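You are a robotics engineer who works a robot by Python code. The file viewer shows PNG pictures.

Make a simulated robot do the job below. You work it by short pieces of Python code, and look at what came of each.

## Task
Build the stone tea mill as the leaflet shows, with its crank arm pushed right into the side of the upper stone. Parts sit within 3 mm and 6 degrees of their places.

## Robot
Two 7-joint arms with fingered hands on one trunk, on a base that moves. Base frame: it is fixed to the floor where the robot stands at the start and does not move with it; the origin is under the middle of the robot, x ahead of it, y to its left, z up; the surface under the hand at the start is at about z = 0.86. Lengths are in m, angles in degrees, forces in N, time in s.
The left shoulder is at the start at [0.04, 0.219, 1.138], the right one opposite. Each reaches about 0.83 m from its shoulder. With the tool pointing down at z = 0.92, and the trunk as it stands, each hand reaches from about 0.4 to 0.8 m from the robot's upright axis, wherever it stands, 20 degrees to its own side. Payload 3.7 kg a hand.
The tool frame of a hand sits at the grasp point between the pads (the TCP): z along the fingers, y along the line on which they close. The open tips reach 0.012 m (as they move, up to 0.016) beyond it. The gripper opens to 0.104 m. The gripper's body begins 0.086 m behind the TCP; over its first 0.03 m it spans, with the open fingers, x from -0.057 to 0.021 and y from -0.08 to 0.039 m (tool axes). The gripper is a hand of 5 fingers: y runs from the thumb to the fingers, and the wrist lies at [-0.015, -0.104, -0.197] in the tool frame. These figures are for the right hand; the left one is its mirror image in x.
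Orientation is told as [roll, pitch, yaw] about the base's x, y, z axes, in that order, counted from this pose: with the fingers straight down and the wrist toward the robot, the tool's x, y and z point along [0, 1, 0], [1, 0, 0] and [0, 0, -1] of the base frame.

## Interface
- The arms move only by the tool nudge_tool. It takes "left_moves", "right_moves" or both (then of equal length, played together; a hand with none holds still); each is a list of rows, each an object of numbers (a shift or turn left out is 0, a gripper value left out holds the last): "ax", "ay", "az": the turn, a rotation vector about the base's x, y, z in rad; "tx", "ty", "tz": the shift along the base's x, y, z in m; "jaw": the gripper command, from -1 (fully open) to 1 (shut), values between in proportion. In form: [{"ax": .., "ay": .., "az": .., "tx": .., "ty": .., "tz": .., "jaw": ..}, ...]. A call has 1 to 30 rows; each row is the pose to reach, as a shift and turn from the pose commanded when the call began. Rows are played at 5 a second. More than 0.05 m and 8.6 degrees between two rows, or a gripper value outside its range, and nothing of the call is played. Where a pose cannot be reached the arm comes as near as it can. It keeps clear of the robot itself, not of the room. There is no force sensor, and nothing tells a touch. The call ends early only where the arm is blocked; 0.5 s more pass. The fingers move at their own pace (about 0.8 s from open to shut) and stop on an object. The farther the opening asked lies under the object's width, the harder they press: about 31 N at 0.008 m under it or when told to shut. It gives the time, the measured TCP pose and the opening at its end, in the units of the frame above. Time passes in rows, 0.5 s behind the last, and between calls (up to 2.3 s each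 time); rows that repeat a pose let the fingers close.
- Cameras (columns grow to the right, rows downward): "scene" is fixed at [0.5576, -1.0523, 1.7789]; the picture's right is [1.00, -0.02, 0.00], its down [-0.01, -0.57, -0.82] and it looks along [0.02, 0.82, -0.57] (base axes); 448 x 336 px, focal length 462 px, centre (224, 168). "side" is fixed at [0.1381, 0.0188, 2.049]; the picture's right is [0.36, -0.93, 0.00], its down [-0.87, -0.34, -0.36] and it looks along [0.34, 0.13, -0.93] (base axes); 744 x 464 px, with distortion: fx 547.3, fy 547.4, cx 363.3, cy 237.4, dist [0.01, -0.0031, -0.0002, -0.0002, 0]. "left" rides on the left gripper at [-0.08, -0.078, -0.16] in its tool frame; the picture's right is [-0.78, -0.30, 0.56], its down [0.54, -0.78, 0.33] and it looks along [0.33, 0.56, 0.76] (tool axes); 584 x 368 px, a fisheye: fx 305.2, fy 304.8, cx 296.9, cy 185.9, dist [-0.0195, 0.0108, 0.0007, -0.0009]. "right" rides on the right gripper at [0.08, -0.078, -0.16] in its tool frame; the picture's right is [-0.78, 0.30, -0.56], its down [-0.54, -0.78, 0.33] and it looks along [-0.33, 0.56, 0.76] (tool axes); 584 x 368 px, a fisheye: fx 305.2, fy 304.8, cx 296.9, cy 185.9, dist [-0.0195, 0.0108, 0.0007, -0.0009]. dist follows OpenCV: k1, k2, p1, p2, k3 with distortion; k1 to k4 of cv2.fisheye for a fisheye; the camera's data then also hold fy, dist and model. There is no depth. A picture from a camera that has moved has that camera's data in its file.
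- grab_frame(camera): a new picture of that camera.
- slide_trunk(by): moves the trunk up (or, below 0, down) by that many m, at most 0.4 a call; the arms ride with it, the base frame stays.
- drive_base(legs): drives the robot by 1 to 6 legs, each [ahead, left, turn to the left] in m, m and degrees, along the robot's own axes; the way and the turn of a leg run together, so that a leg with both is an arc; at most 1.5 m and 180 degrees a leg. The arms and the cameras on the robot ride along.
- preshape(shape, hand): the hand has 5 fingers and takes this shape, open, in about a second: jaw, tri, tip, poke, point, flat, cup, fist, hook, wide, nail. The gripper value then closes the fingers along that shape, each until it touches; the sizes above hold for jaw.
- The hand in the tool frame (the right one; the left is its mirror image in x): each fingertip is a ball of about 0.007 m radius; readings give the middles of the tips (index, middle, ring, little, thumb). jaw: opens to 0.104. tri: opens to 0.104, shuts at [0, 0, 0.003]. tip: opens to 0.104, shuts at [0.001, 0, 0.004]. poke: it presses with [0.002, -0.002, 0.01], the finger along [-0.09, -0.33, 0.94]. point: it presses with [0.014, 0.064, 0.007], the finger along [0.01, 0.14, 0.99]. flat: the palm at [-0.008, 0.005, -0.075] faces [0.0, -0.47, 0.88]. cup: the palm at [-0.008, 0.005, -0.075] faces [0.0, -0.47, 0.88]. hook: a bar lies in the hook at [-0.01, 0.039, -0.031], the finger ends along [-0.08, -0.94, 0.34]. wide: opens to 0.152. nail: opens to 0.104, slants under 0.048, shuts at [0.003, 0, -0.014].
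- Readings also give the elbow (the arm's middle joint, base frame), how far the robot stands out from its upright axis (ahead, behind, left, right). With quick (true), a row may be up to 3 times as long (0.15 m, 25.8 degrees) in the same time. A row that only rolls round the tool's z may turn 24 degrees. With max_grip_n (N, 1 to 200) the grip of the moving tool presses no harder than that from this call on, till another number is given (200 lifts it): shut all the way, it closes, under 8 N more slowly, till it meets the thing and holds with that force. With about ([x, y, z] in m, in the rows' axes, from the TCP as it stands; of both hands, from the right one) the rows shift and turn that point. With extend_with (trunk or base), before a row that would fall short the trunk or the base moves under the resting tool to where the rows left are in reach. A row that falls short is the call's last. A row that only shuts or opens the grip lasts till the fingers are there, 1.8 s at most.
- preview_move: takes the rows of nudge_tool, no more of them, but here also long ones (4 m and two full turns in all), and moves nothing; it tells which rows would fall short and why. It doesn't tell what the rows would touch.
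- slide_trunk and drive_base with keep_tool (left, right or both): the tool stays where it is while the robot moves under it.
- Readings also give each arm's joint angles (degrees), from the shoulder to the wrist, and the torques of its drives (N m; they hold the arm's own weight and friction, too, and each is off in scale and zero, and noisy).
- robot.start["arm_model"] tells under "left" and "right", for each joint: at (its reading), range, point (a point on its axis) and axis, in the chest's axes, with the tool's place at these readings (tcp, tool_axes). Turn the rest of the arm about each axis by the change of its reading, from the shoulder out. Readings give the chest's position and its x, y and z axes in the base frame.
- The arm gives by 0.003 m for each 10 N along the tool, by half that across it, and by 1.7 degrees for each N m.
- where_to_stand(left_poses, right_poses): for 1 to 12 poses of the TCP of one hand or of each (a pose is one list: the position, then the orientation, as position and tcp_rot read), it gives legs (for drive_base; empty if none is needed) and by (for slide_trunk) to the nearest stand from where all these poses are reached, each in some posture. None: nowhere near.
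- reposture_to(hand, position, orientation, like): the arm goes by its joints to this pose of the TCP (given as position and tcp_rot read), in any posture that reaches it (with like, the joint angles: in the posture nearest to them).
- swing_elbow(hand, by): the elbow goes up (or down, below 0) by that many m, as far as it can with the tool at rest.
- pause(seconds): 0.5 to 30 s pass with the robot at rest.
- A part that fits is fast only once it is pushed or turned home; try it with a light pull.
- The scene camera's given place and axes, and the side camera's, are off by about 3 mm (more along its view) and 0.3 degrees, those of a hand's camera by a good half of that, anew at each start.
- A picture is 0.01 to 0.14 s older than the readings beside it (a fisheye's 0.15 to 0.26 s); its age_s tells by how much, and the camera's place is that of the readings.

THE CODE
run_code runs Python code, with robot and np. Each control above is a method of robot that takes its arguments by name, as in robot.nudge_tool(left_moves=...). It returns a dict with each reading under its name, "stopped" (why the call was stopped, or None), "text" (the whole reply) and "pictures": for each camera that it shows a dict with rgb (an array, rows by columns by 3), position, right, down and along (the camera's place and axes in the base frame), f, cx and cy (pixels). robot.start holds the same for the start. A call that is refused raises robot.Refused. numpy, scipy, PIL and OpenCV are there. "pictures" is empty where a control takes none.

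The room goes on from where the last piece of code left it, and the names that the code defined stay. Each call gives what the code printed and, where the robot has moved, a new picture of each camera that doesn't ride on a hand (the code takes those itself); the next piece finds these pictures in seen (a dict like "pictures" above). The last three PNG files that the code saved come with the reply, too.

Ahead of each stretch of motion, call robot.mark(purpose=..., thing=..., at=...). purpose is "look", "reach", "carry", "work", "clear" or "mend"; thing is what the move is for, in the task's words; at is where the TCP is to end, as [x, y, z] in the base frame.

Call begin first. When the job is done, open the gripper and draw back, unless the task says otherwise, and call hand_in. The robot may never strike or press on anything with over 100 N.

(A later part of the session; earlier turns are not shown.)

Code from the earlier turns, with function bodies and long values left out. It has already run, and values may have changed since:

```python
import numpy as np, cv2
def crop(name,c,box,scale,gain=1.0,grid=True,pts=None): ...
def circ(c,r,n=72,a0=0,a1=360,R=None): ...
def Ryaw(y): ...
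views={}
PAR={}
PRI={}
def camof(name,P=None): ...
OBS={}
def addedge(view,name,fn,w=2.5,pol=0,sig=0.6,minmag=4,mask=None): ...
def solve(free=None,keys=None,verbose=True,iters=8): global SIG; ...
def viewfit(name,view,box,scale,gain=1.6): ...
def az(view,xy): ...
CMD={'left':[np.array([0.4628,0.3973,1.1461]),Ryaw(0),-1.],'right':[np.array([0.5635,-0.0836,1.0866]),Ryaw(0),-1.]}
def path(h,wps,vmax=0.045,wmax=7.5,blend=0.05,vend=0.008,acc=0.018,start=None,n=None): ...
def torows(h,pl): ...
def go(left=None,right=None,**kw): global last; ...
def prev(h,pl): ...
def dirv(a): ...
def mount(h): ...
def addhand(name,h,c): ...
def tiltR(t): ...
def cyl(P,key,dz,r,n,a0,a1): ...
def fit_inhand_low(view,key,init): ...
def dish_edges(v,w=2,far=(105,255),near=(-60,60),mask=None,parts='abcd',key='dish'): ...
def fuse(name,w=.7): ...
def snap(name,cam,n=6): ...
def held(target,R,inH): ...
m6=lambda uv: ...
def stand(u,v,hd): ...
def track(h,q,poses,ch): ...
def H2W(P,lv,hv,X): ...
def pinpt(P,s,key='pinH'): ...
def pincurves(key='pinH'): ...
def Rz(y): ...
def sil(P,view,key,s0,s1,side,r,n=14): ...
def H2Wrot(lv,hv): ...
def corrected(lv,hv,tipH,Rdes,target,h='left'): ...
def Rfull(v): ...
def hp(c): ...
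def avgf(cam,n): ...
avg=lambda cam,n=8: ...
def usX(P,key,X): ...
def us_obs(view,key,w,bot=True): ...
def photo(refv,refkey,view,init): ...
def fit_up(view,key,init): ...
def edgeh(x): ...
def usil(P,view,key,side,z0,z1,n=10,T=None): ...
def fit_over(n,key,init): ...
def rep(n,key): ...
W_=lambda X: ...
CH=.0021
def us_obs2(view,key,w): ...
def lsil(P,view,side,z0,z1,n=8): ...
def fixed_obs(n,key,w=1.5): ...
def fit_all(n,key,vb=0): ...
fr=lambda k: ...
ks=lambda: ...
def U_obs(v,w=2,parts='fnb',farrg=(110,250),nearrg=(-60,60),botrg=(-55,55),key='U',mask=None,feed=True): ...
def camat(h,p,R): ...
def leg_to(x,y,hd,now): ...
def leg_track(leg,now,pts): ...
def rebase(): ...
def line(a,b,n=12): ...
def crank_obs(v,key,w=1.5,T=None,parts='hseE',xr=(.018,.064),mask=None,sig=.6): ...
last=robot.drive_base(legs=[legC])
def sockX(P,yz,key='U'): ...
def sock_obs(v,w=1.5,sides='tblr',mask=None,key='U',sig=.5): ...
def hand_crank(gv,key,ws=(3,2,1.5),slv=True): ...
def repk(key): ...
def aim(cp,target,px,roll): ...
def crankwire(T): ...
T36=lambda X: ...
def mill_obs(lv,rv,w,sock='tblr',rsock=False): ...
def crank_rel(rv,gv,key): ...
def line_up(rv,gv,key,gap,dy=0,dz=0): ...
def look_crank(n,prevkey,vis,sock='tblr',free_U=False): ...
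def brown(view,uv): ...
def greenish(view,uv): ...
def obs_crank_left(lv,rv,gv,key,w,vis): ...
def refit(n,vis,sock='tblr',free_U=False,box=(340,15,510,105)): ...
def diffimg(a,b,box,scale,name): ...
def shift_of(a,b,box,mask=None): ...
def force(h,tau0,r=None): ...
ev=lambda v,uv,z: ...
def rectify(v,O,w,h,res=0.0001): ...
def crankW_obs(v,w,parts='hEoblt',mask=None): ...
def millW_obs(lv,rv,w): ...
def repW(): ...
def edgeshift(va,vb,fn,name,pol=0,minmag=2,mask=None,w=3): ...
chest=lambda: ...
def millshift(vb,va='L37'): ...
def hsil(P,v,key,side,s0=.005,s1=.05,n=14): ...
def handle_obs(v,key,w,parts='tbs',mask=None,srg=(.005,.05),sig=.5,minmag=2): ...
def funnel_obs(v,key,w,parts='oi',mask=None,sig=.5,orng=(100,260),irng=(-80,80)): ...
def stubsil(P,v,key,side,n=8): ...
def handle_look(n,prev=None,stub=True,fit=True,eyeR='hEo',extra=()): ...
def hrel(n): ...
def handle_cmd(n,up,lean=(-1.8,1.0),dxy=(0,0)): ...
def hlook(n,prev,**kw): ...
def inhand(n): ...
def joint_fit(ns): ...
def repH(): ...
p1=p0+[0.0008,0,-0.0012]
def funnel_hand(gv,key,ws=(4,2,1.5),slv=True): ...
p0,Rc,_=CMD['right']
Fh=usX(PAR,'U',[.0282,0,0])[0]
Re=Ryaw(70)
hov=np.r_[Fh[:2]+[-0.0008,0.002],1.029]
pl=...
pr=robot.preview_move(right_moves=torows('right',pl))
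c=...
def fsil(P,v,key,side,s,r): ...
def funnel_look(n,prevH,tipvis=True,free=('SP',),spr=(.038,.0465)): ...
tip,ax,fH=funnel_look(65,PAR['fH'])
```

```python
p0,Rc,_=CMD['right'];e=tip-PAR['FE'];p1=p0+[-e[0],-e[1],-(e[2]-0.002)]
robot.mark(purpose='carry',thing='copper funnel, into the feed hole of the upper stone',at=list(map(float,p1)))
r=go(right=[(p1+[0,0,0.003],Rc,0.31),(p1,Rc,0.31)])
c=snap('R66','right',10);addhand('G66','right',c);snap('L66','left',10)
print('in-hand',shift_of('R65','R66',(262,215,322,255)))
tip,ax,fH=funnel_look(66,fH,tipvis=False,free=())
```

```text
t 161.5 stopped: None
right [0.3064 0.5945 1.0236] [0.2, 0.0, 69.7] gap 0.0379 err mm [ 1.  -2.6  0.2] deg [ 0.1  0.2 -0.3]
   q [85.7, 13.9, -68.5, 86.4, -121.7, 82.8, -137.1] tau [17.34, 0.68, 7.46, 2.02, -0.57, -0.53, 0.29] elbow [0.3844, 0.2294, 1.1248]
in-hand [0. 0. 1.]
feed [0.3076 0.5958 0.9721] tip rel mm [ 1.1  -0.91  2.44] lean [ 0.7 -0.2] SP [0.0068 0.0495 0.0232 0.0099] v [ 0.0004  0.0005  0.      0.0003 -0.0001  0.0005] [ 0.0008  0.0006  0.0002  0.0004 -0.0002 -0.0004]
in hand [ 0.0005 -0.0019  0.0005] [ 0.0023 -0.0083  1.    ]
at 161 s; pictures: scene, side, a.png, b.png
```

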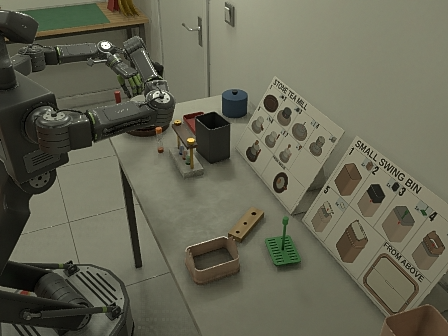

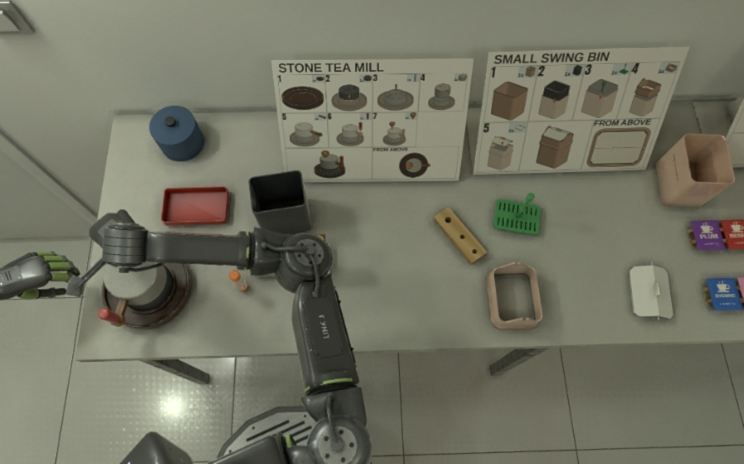

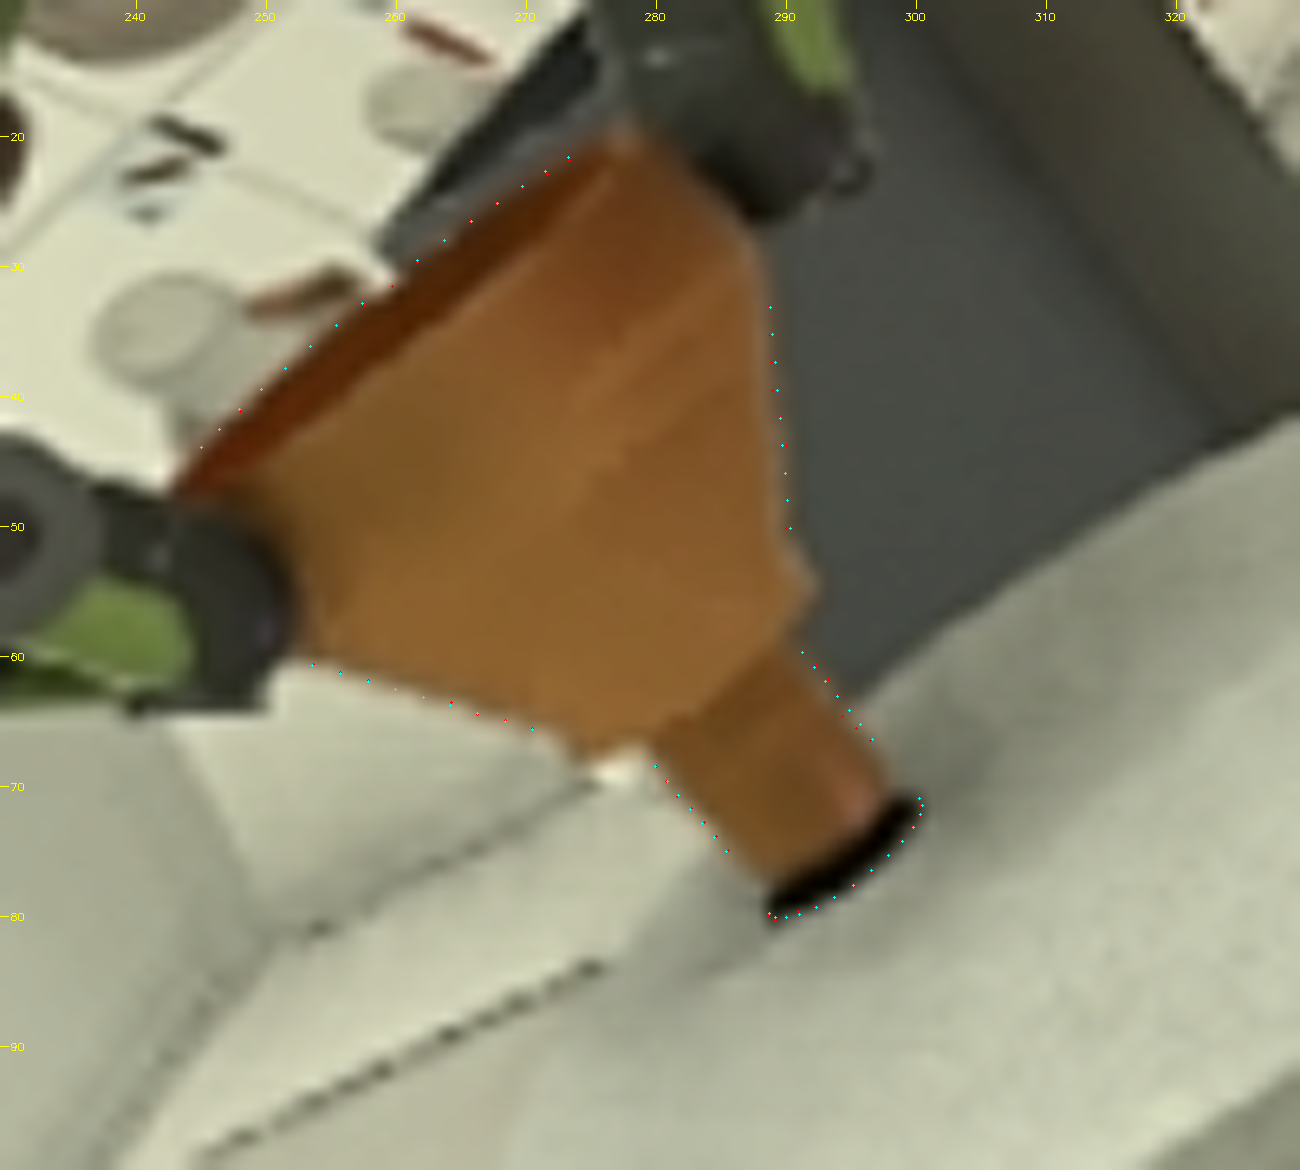

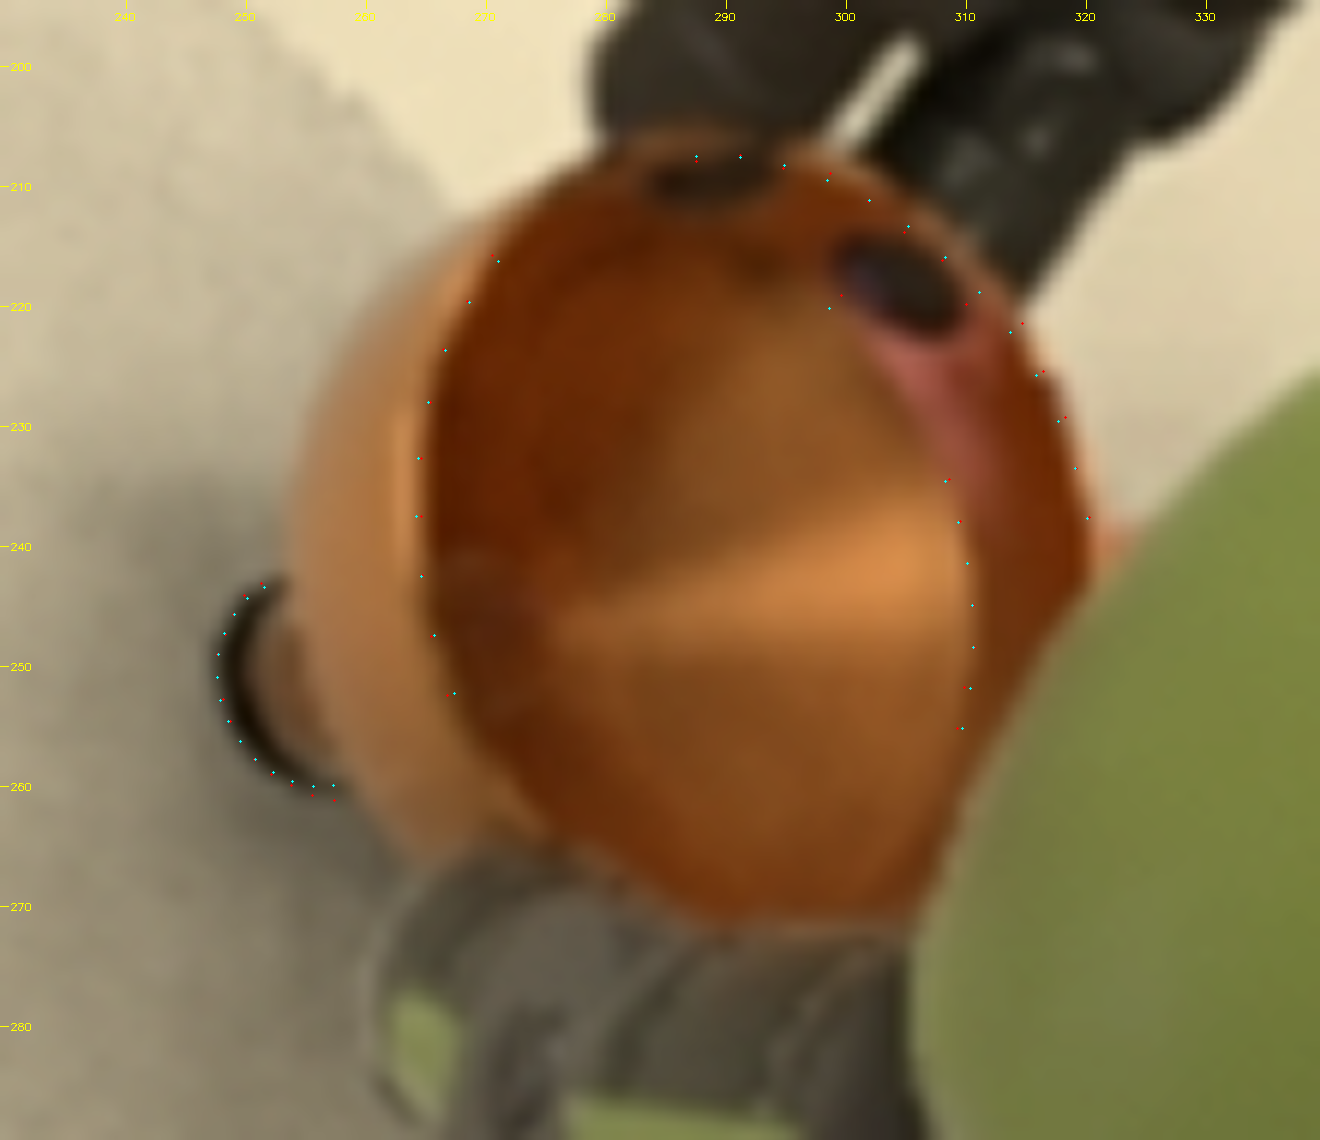

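```python
def refit_tip(n,w=1.2):
    lv,rv,key='L%d'%n,'R%d'%n,'f%d'%n
    for it in range(3):
        a=az(rv,PAR[key]);al=az(lv,PAR[key])
        addedge(rv,key+'_tip',lambda P:cyl(P,key,-P['SP'][1],P['SP'][0]-.0002,12,a-60,a+60),w,sig=.3,minmag=2,pol=-1)
        addedge(lv,key+'_tip',lambda P:cyl(P,key,-P['SP'][1],P['SP'][0]-.0004,8,al-45,al+45),w,sig=.5,minmag=2,pol=-1)
        mm=lambda uv:~((uv[:,1]>256)&(uv[:,0]>268))&~((uv[:,0]>312)&(uv[:,1]>238))&~((uv[:,0]>280)&(uv[:,0]<313)&(uv[:,1]<226))
        funnel_obs(rv,key,w,mask=mm,irng=(-85,85))
        solve(lambda k:k in(key,'FE','v_'+lv,'v_'+rv),[k for k in OBS if k[0] in(lv,rv)],0)
    ax=tiltR(PAR[key][3:5])[:,2];tip=PAR[key][:3]-ax*PAR['SP'][1];print('tip rel mm',np.round((tip-PAR['FE'])*1000,2),'lean',np.round(np.degrees(ax[:2]),1));return tip,ax
tip,ax=refit_tip(66)
viewfit('b.png','R66',(238,232,278,272),28,1.8)
```

```text
tip rel mm [ 0.7  -0.22  2.56] lean [ 1.  -0.6]
at 161 s; pictures: b.png
```

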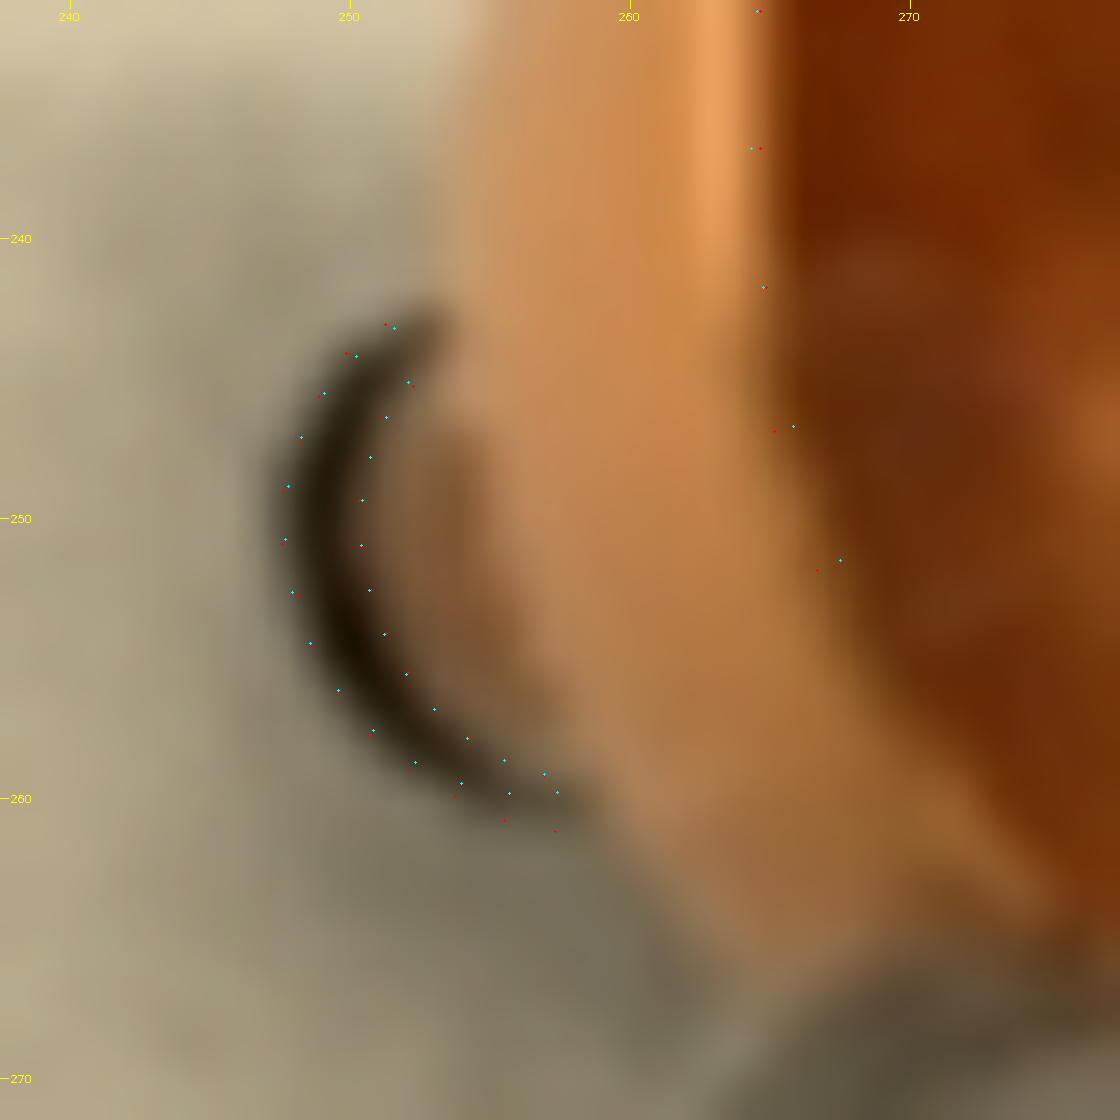

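```python
p0,Rc,_=CMD['right'];e=tip-PAR['FE'];p1=p0+[-0.0006,0.0001,-0.0015];tau3=np.array(last['right_joint torques'])
robot.mark(purpose='carry',thing='copper funnel, into the feed hole of the upper stone',at=list(map(float,p1+[0,0,-0.005])))
r=go(right=[(p1,Rc,0.31),(p1+[0,0,-0.0025],Rc,0.31),(p1+[0,0,-0.005],Rc,0.31)])
print(force('right',tau3)[0],last['right_fingertips'])
c=snap('R67','right',10);addhand('G67','right',c);snap('L67','left',10)
print('in-hand',shift_of('R66','R67',(262,215,322,255)),'funnel in left',shift_of('L66','L67',(262,40,294,64)))
crop('a.png',views['L67']['c'],(230,10,330,100),13,1.6);crop('b.png',c,(230,195,340,290),12,1.5)
```

```text
t 162.4 stopped: None
right [0.3067 0.5937 1.0177] [0.1, 0.0, 69.7] gap 0.0379 err mm [ 1.9 -3.5  0.8] deg [ 0.   0.1 -0.3]
   q [85.0, 14.0, -69.0, 86.8, -122.3, 82.3, -136.7] tau [18.31, 0.63, 7.88, 1.1, -0.43, -0.6, 0.12] elbow [0.3861, 0.2294, 1.1195]
[ 0.0083 -0.2849  0.5887] [[0.0092, 0.0263, 0.004], [-0.0083, 0.0276, 0.0039], [-0.0248, -0.0039, -0.0651], [-0.0373, -0.0051, -0.0705], [0.0002, -0.0256, 0.002]]
in-hand [0. 0. 1.] funnel in left [4.62 2.75 0.71]
at 162 s; pictures: scene, side, a.png, b.png
```

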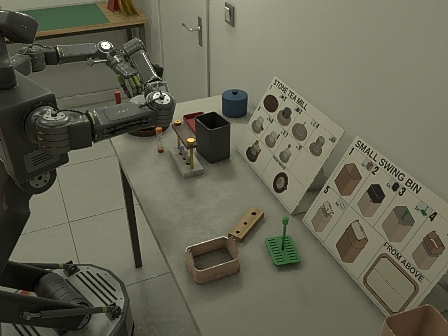

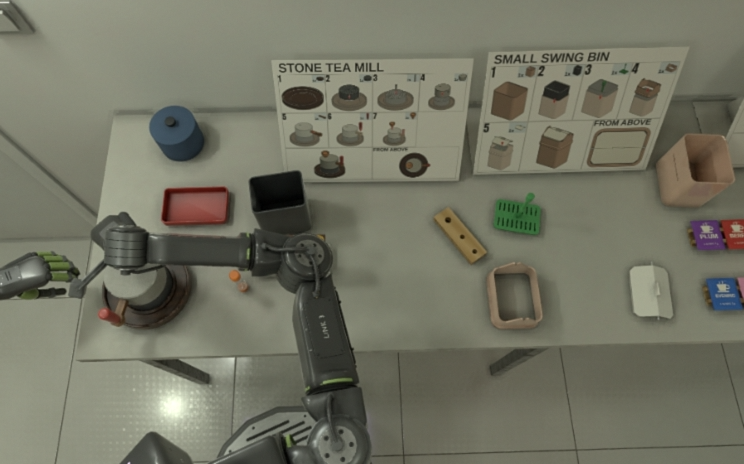

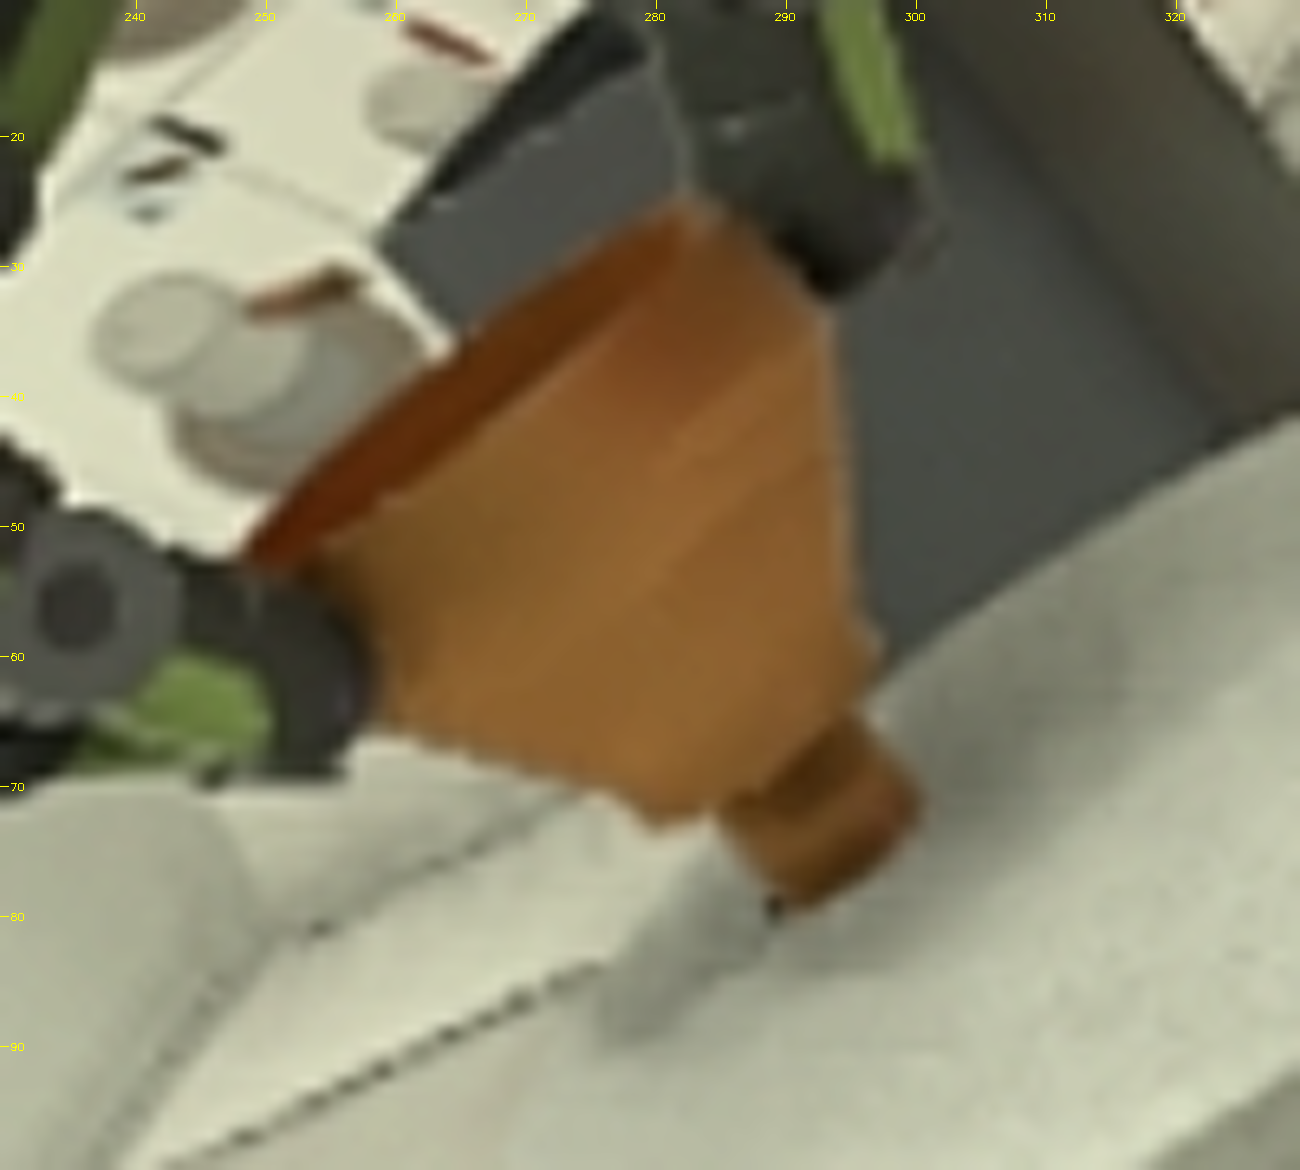

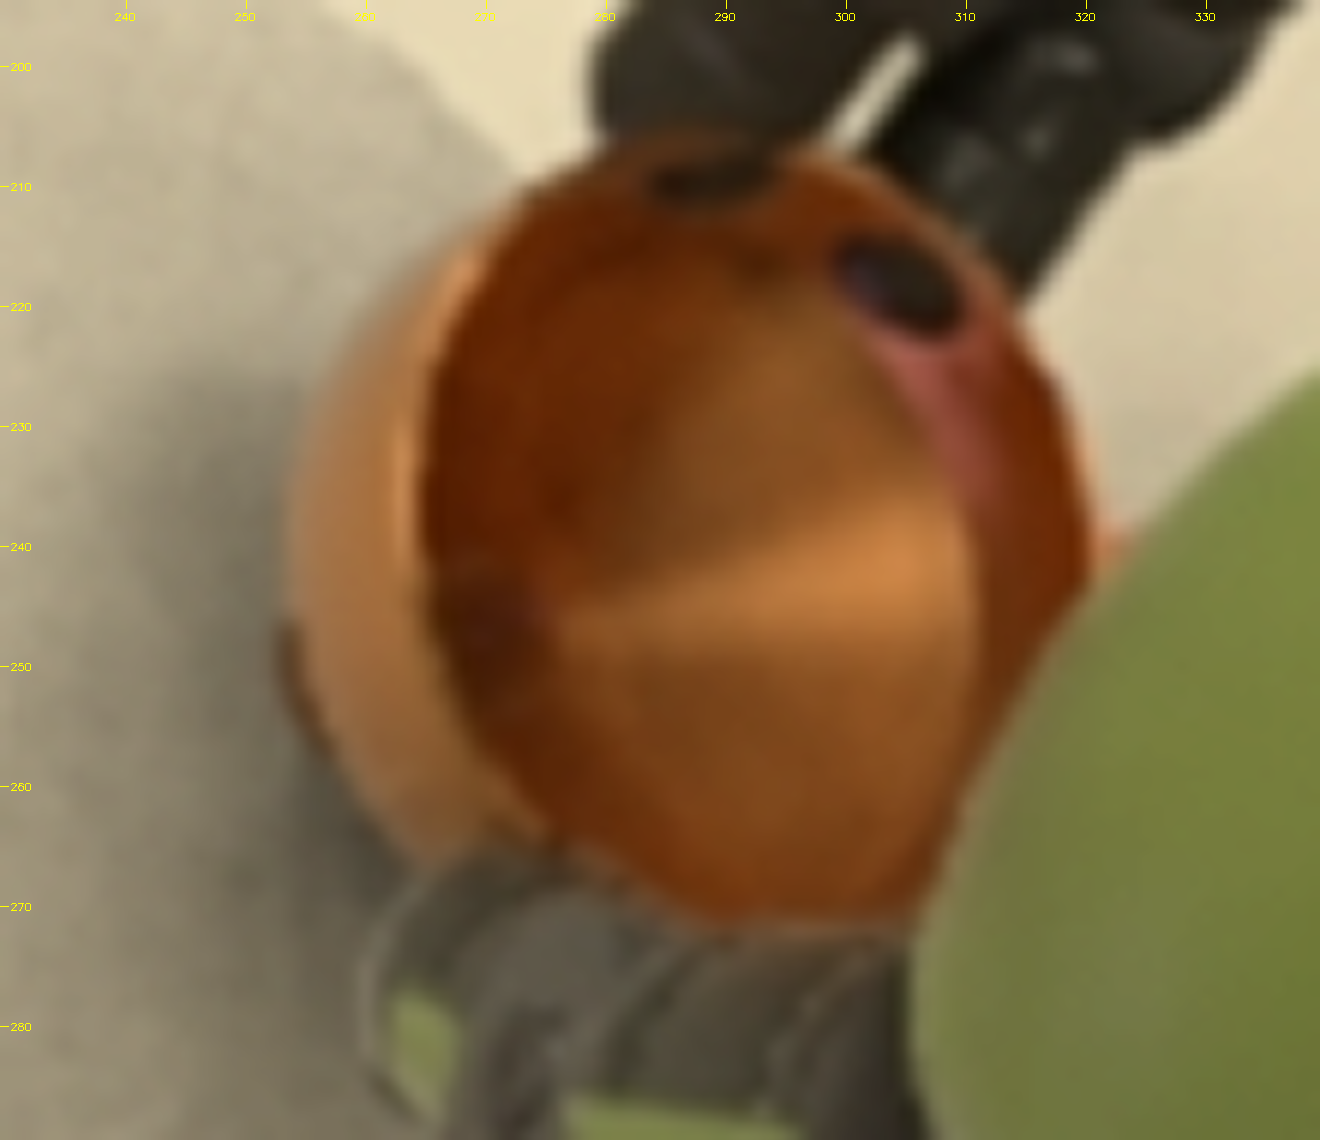

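```python
p0,Rc,_=CMD['right']
robot.mark(purpose='work',thing='seat the copper funnel in the feed hole',at=list(map(float,p0+[0,0,-0.012])))
r=go(right=[(p0+[0.0001,0.0001,-s],Rc,0.31) for s in(0.003,0.007,0.010,0.012)])
print(force('right',tau3)[0],last['right_fingertips'])
c=snap('R68','right',10);addhand('G68','right',c);snap('L68','left',10)
print('in-hand',shift_of('R67','R68',(262,215,322,255)))
crop('a.png',views['L68']['c'],(230,10,330,100),13,1.6)
```

```text
t 163.5 stopped: None
right [0.3058 0.5954 1.0068] [0.2, 0.0, 69.7] gap 0.0379 err mm [ 0.9 -1.9  1.9] deg [ 0.1  0.2 -0.3]
   q [84.0, 14.3, -69.7, 87.2, -123.1, 81.3, -136.4] tau [16.94, 0.83, 7.62, 1.75, -0.51, -0.4, 0.18] elbow [0.3865, 0.2289, 1.1124]
[ 0.1964 -0.685  -0.1765] [[0.0092, 0.0263, 0.004], [-0.0083, 0.0276, 0.0039], [-0.0248, -0.0039, -0.0651], [-0.0373, -0.0051, -0.0705], [0.0002, -0.0256, 0.002]]
in-hand [0. 0. 1.]
at 164 s; pictures: scene, side, a.png
```

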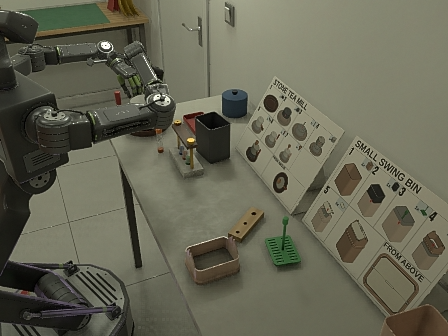

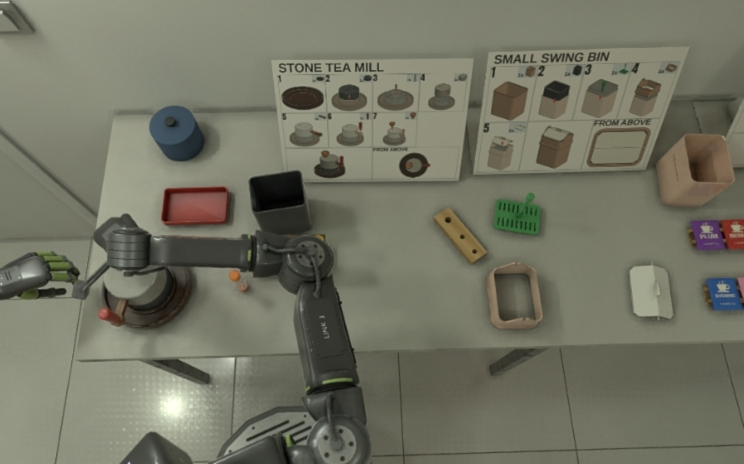

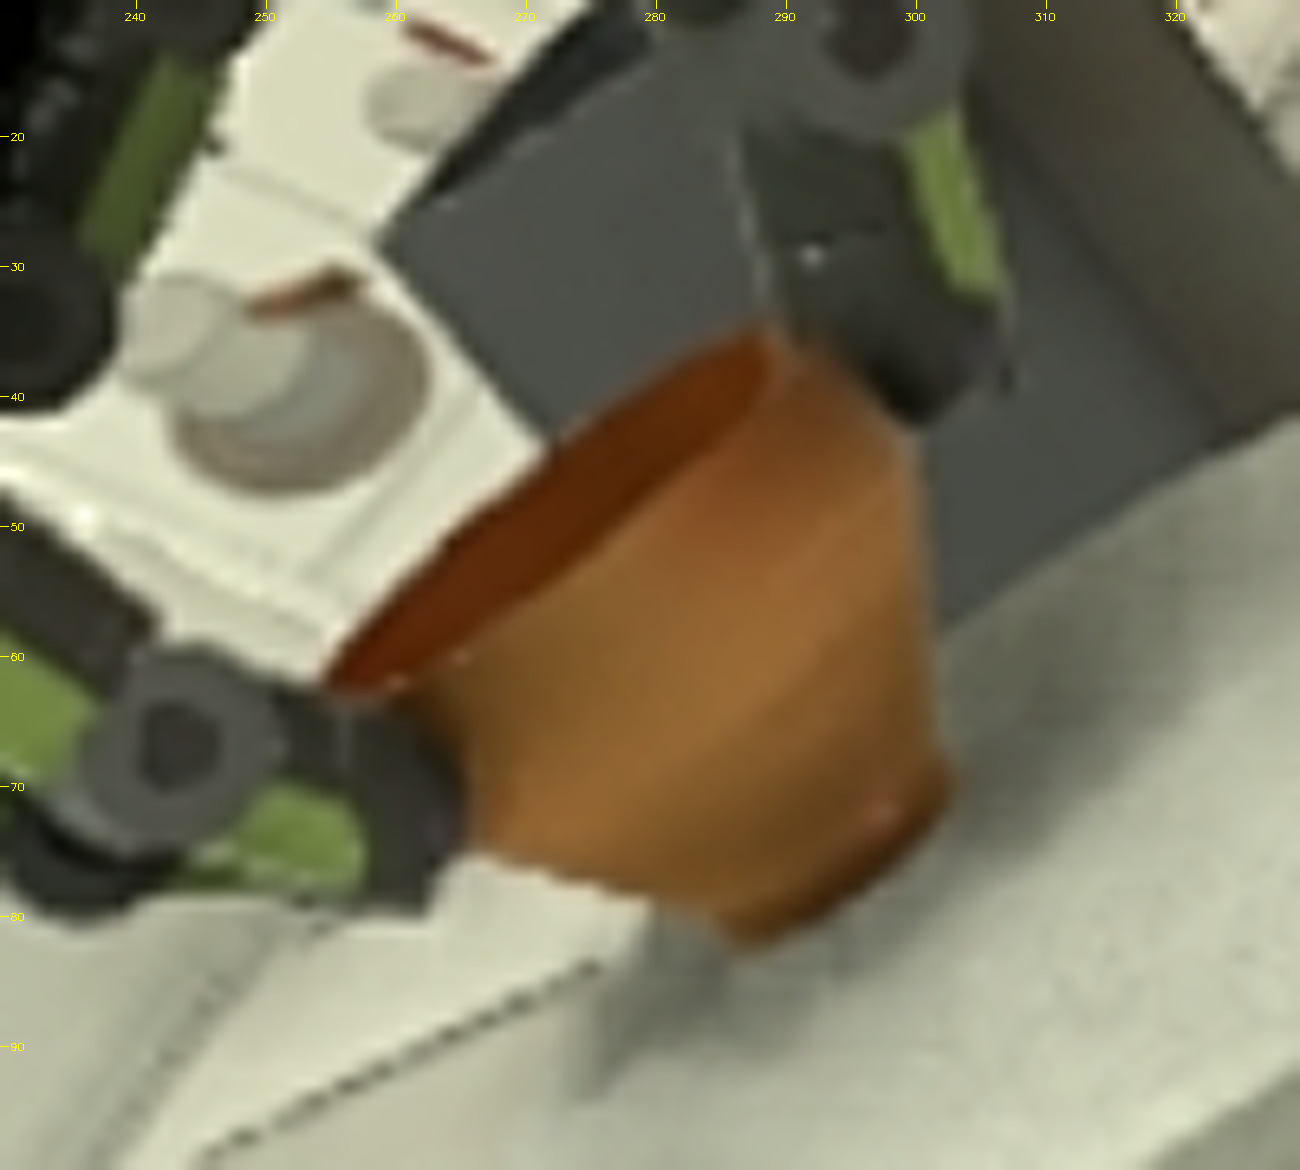

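```python
p0,Rc,_=CMD['right']
r=go(right=[(p0+[0,0,-0.0025],Rc,0.31)])
print(force('right',tau3)[0]);snap('L69','left',6);print('funnel shift',shift_of('L68','L69',(272,56,306,86)))
top=p0+[0,0,0.07]
robot.mark(purpose='clear',thing='copper funnel',at=list(map(float,top)))
r=go(right=[(p0+[0,0,-0.0015],Rc,-0.25),(p0+[0,0,0.008],Rc,-0.3),(p0+[0,0,0.03],Rc,-0.4),(p0+[0,0,0.058],Rc,-0.55),(top,Rc,-0.6)])
c=snap('R70','right',10);addhand('G70','right',c);snap('L70','left',10)
crop('a.png',views['L70']['c'],(230,0,490,240),5,1.7);crop('b.png',c,(90,170,340,368),6,1.5)
```

```text
t 164.0 stopped: None
right [0.3057 0.5957 1.0052] [0.2, -0.3, 69.7] gap 0.0379 err mm [ 0.8 -1.6  2.8] deg [ 0.4  0.1 -0.3]
   q [83.9, 14.3, -69.8, 87.2, -123.3, 81.1, -136.4] tau [15.38, 0.55, 6.31, 1.74, -0.31, -0.3, 0.24] elbow [0.3858, 0.2261, 1.1169]
[-0.2277  0.2318 -3.5348]
funnel shift [0.12 0.12 0.99]
t 166.3 stopped: None
right [0.3054 0.5937 1.0759] [0.2, -0.1, 69.7] gap 0.084 err mm [ 0.5 -3.6  1. ] deg [ 0.2  0.2 -0.3]
   q [90.9, 12.0, -65.6, 82.8, -117.9, 86.8, -139.2] tau [17.69, 0.23, 7.07, 1.09, -0.5, -0.63, 0.14] elbow [0.3785, 0.2367, 1.1569]
at 166 s; pictures: scene, side, a.png, b.png
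```

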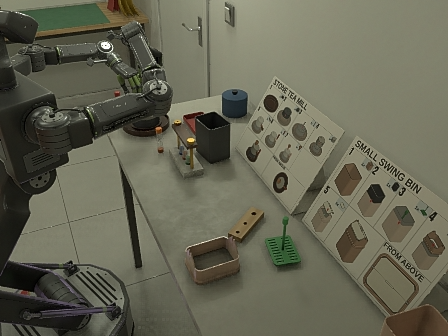

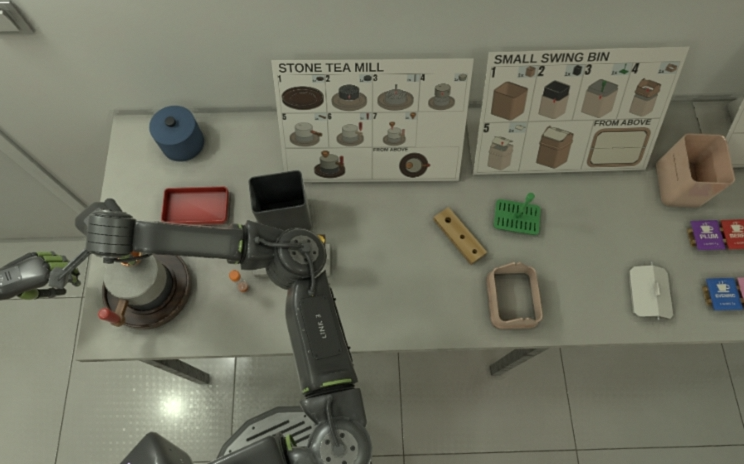

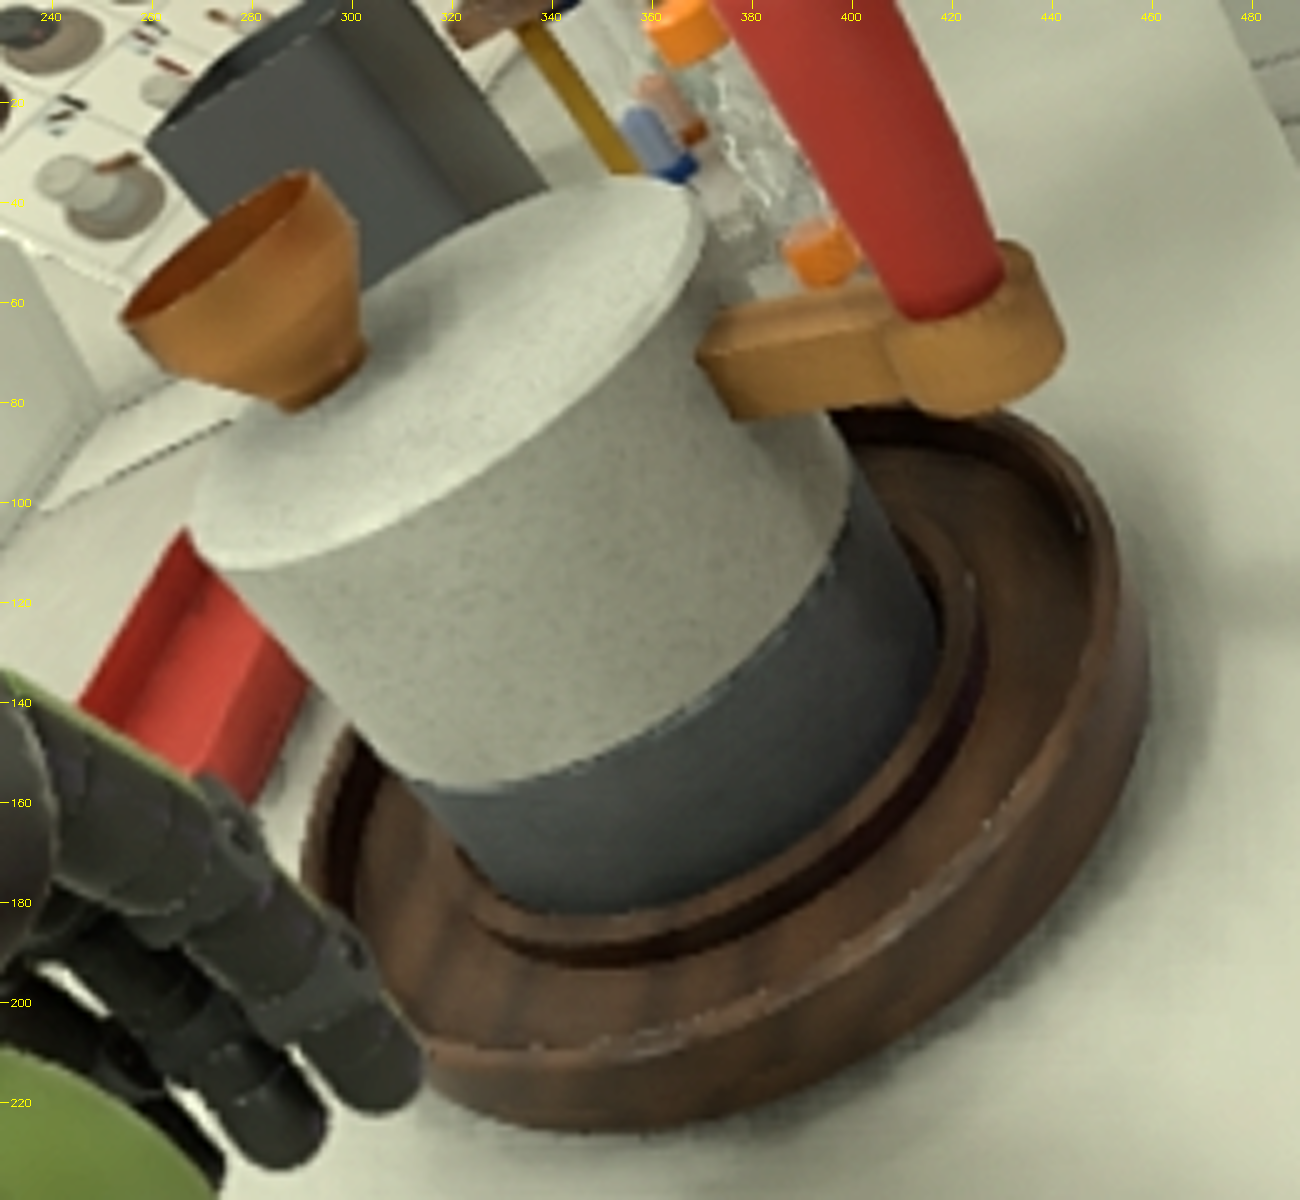

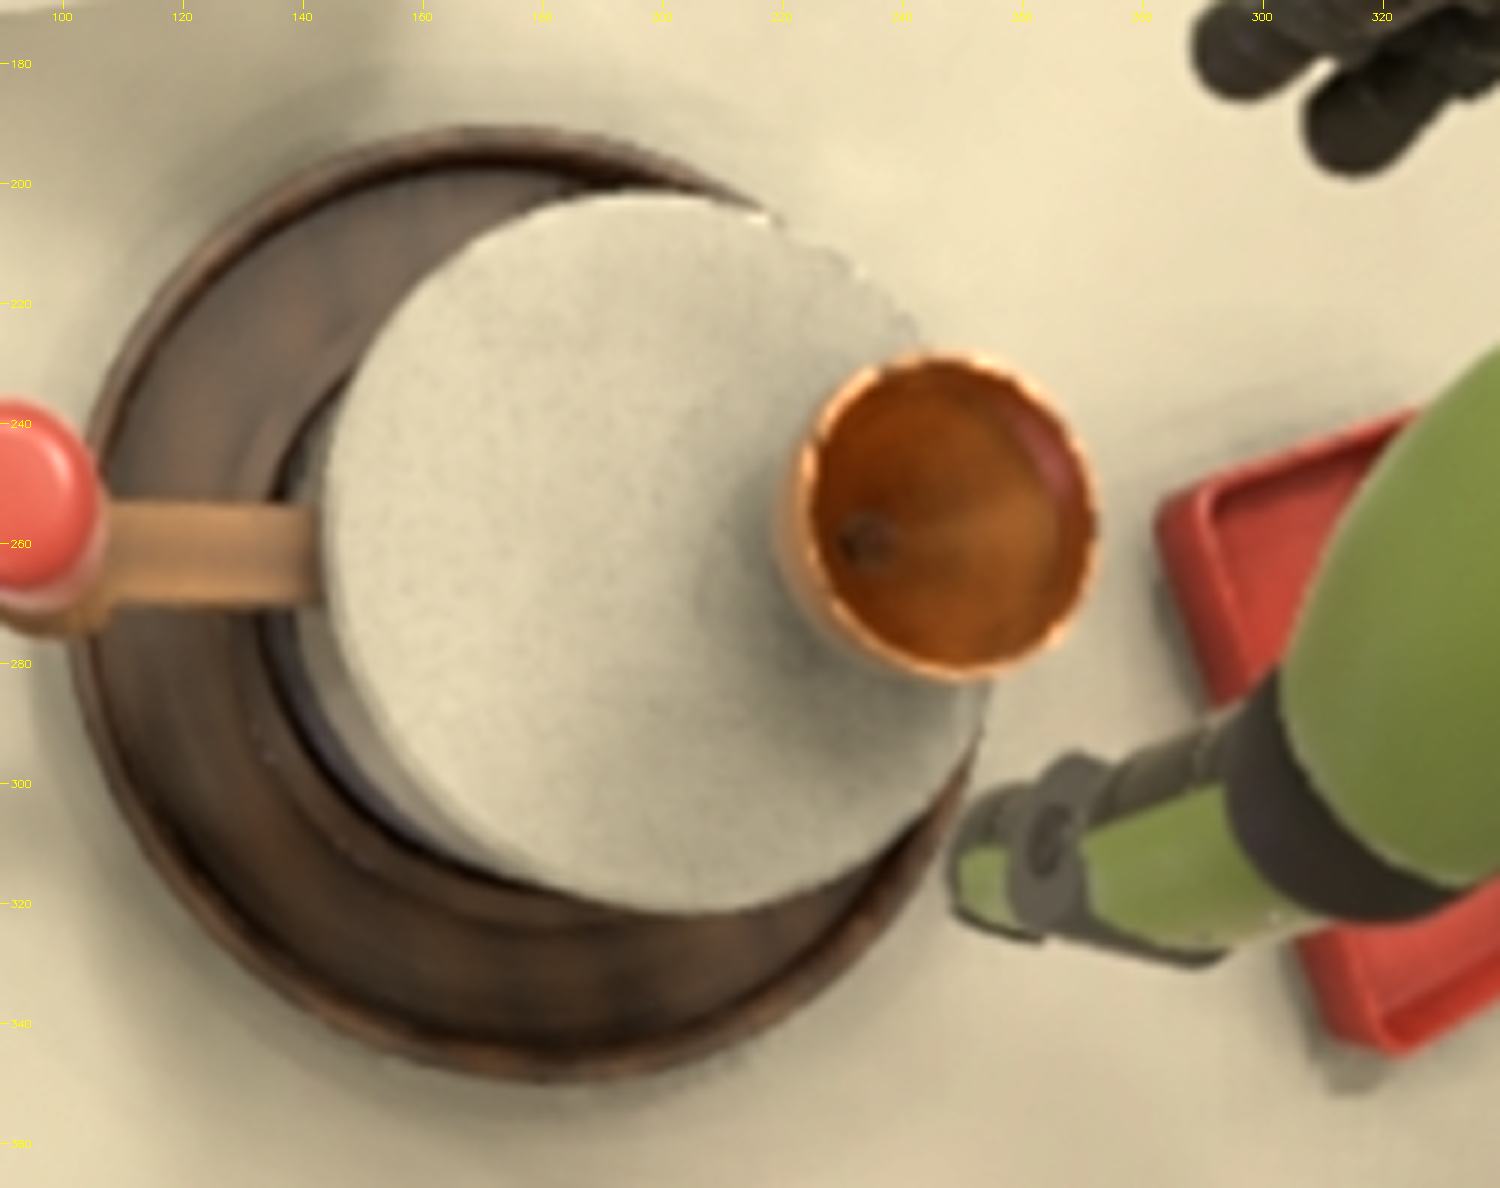

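```python
PAR['FW']=np.r_[PAR['FE']+[0,0,.035],0,0];PRI['FW']=(PAR['FW'].copy(),[.004,.004,.003,.1,.1]);lv,rv='L70','R70'
for w in(3,2,1.5):
    funnel_obs(rv,'FW',w,irng=(-85,85));al=az(lv,PAR['FW'])
    for sd in(1,-1):
        s=np.linspace(.014,.030,9);addedge(lv,'FW_cone%d'%sd,lambda P,sd=sd,s=s:fsil(P,lv,'FW',sd,s,P['SP'][2]+(P['SP'][3]-P['SP'][2])*(s-.012)/.021),w,sig=.6,minmag=2)
    addedge(lv,'FW_rimfar',lambda P:cyl(P,'FW',0,P['FD'][0]+.0005,16,al+110,al+250),w,sig=.7,minmag=3)
    handle_obs(lv,'HW',w,'bs',srg=(.008,.054));handle_obs(rv,'HW',w,'t')
    crankW_obs(lv,w,'ob')
    for sd in(1,-1): addedge(rv,'KW_bar%d'%sd,lambda P,sd=sd:usX(P,'KW',line([.016,sd*.0068,sd*.0067],[.036,sd*.0068,sd*.0067])),w,minmag=3,sig=.6)
    a=az(lv,PAR['U'])-np.degrees(PAR['U'][5])
    addedge(lv,'U_far',lambda P:usX(P,'U',circ([0,0,0],.055-CH,24,a+110,a+175)),w,minmag=3,sig=.8,mask=lambda uv:uv[:,0]>306)
    addedge(lv,'U_bot',lambda P:usX(P,'U',circ([0,0,-P['ub'][0]],.055,30,a-60,a+65)),w,minmag=3,pol=-1,sig=.6)
    addedge(lv,'U_topn',lambda P:usX(P,'U',circ([0,0,0],.055-CH,24,a-50,a+70)),w,minmag=2,pol=-1,sig=.9)
    addedge(lv,'U_sil-1',lambda P:usil(P,lv,'U',-1,-.006,-.033),w,minmag=3,sig=.6)
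    for sd in(1,-1): addedge(lv,'LS_sil%d'%sd,lambda P,sd=sd:usil(P,lv,'LS',sd,-.006,-.028),w,minmag=2,sig=.6)
    addedge(rv,'U_topo',lambda P:usX(P,'U',circ([0,0,-CH],.055,60,0,354)),w,minmag=6,sig=.7,pol=-1,mask=lambda uv:((uv[:,1]>300)&(uv[:,0]>185)&(uv[:,0]<250))|((uv[:,1]<230)&(uv[:,0]<212)))
    solve(lambda k:k in('FW','HW','KW','U','LS','v_'+lv,'v_'+rv),[k for k in OBS if k[0] in(lv,rv)],w==1.5)
ax=tiltR(PAR['FW'][3:5])[:,2];col=PAR['FW'][:3]-ax*.035
print('funnel lean',np.round(np.degrees(ax[:2]),1),'rim over stone',PAR['FW'][2]-PAR['U'][2],'collar from axis',np.hypot(*(col-PAR['U'][:3])[:2]),np.degrees(np.arctan2(*(col-PAR['U'][:3])[1::-1])))
repH();u=PAR['KW'][:3]-PAR['U'][:3];print('eye from axis',np.hypot(*u[:2]),u[2],'dir',np.degrees(np.arctan2(-u[1],-u[0])),'U',PAR['U'],'LS',PAR['LS'][:2]);millshift(lv)
print('eye shift L61->L70',shift_of('L61','L70',(405,45,447,86)))
viewfit('a.png',lv,(240,0,470,200),6,1.7);viewfit('b.png',rv,(70,180,290,360),6,1.5)
```

```text
funnel lean [ 0.2 -0.5] rim over stone 0.03348395346172961 collar from axis 0.028430402021425355 8.678761952478036
handle foot rel eye top [ 1.3 -2.6 -0.4] lean [-3.   2.2] eye axis [-2.3  0.4]
eye from axis 0.09647353219192194 -0.019986397131726008 dir 9.536723334588618 U [0.2807 0.5911 0.9725 0.0003 0.0002 0.1267] LS [0.2796 0.5913]
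L70 {'Ubot': array([ 2.  , -0.51]), 'Ufar': array([ 2.02, -0.73]), 'ringin': array([ 0.42, -0.14]), 'ringout': array([ 0.4 , -0.09]), 'LS1': np.float64(1.14), 'LS-1': np.float64(1.09)}
eye shift L61->L70 [ 0.12 -0.38  0.99]
at 166 s; pictures: a.png, b.png
```

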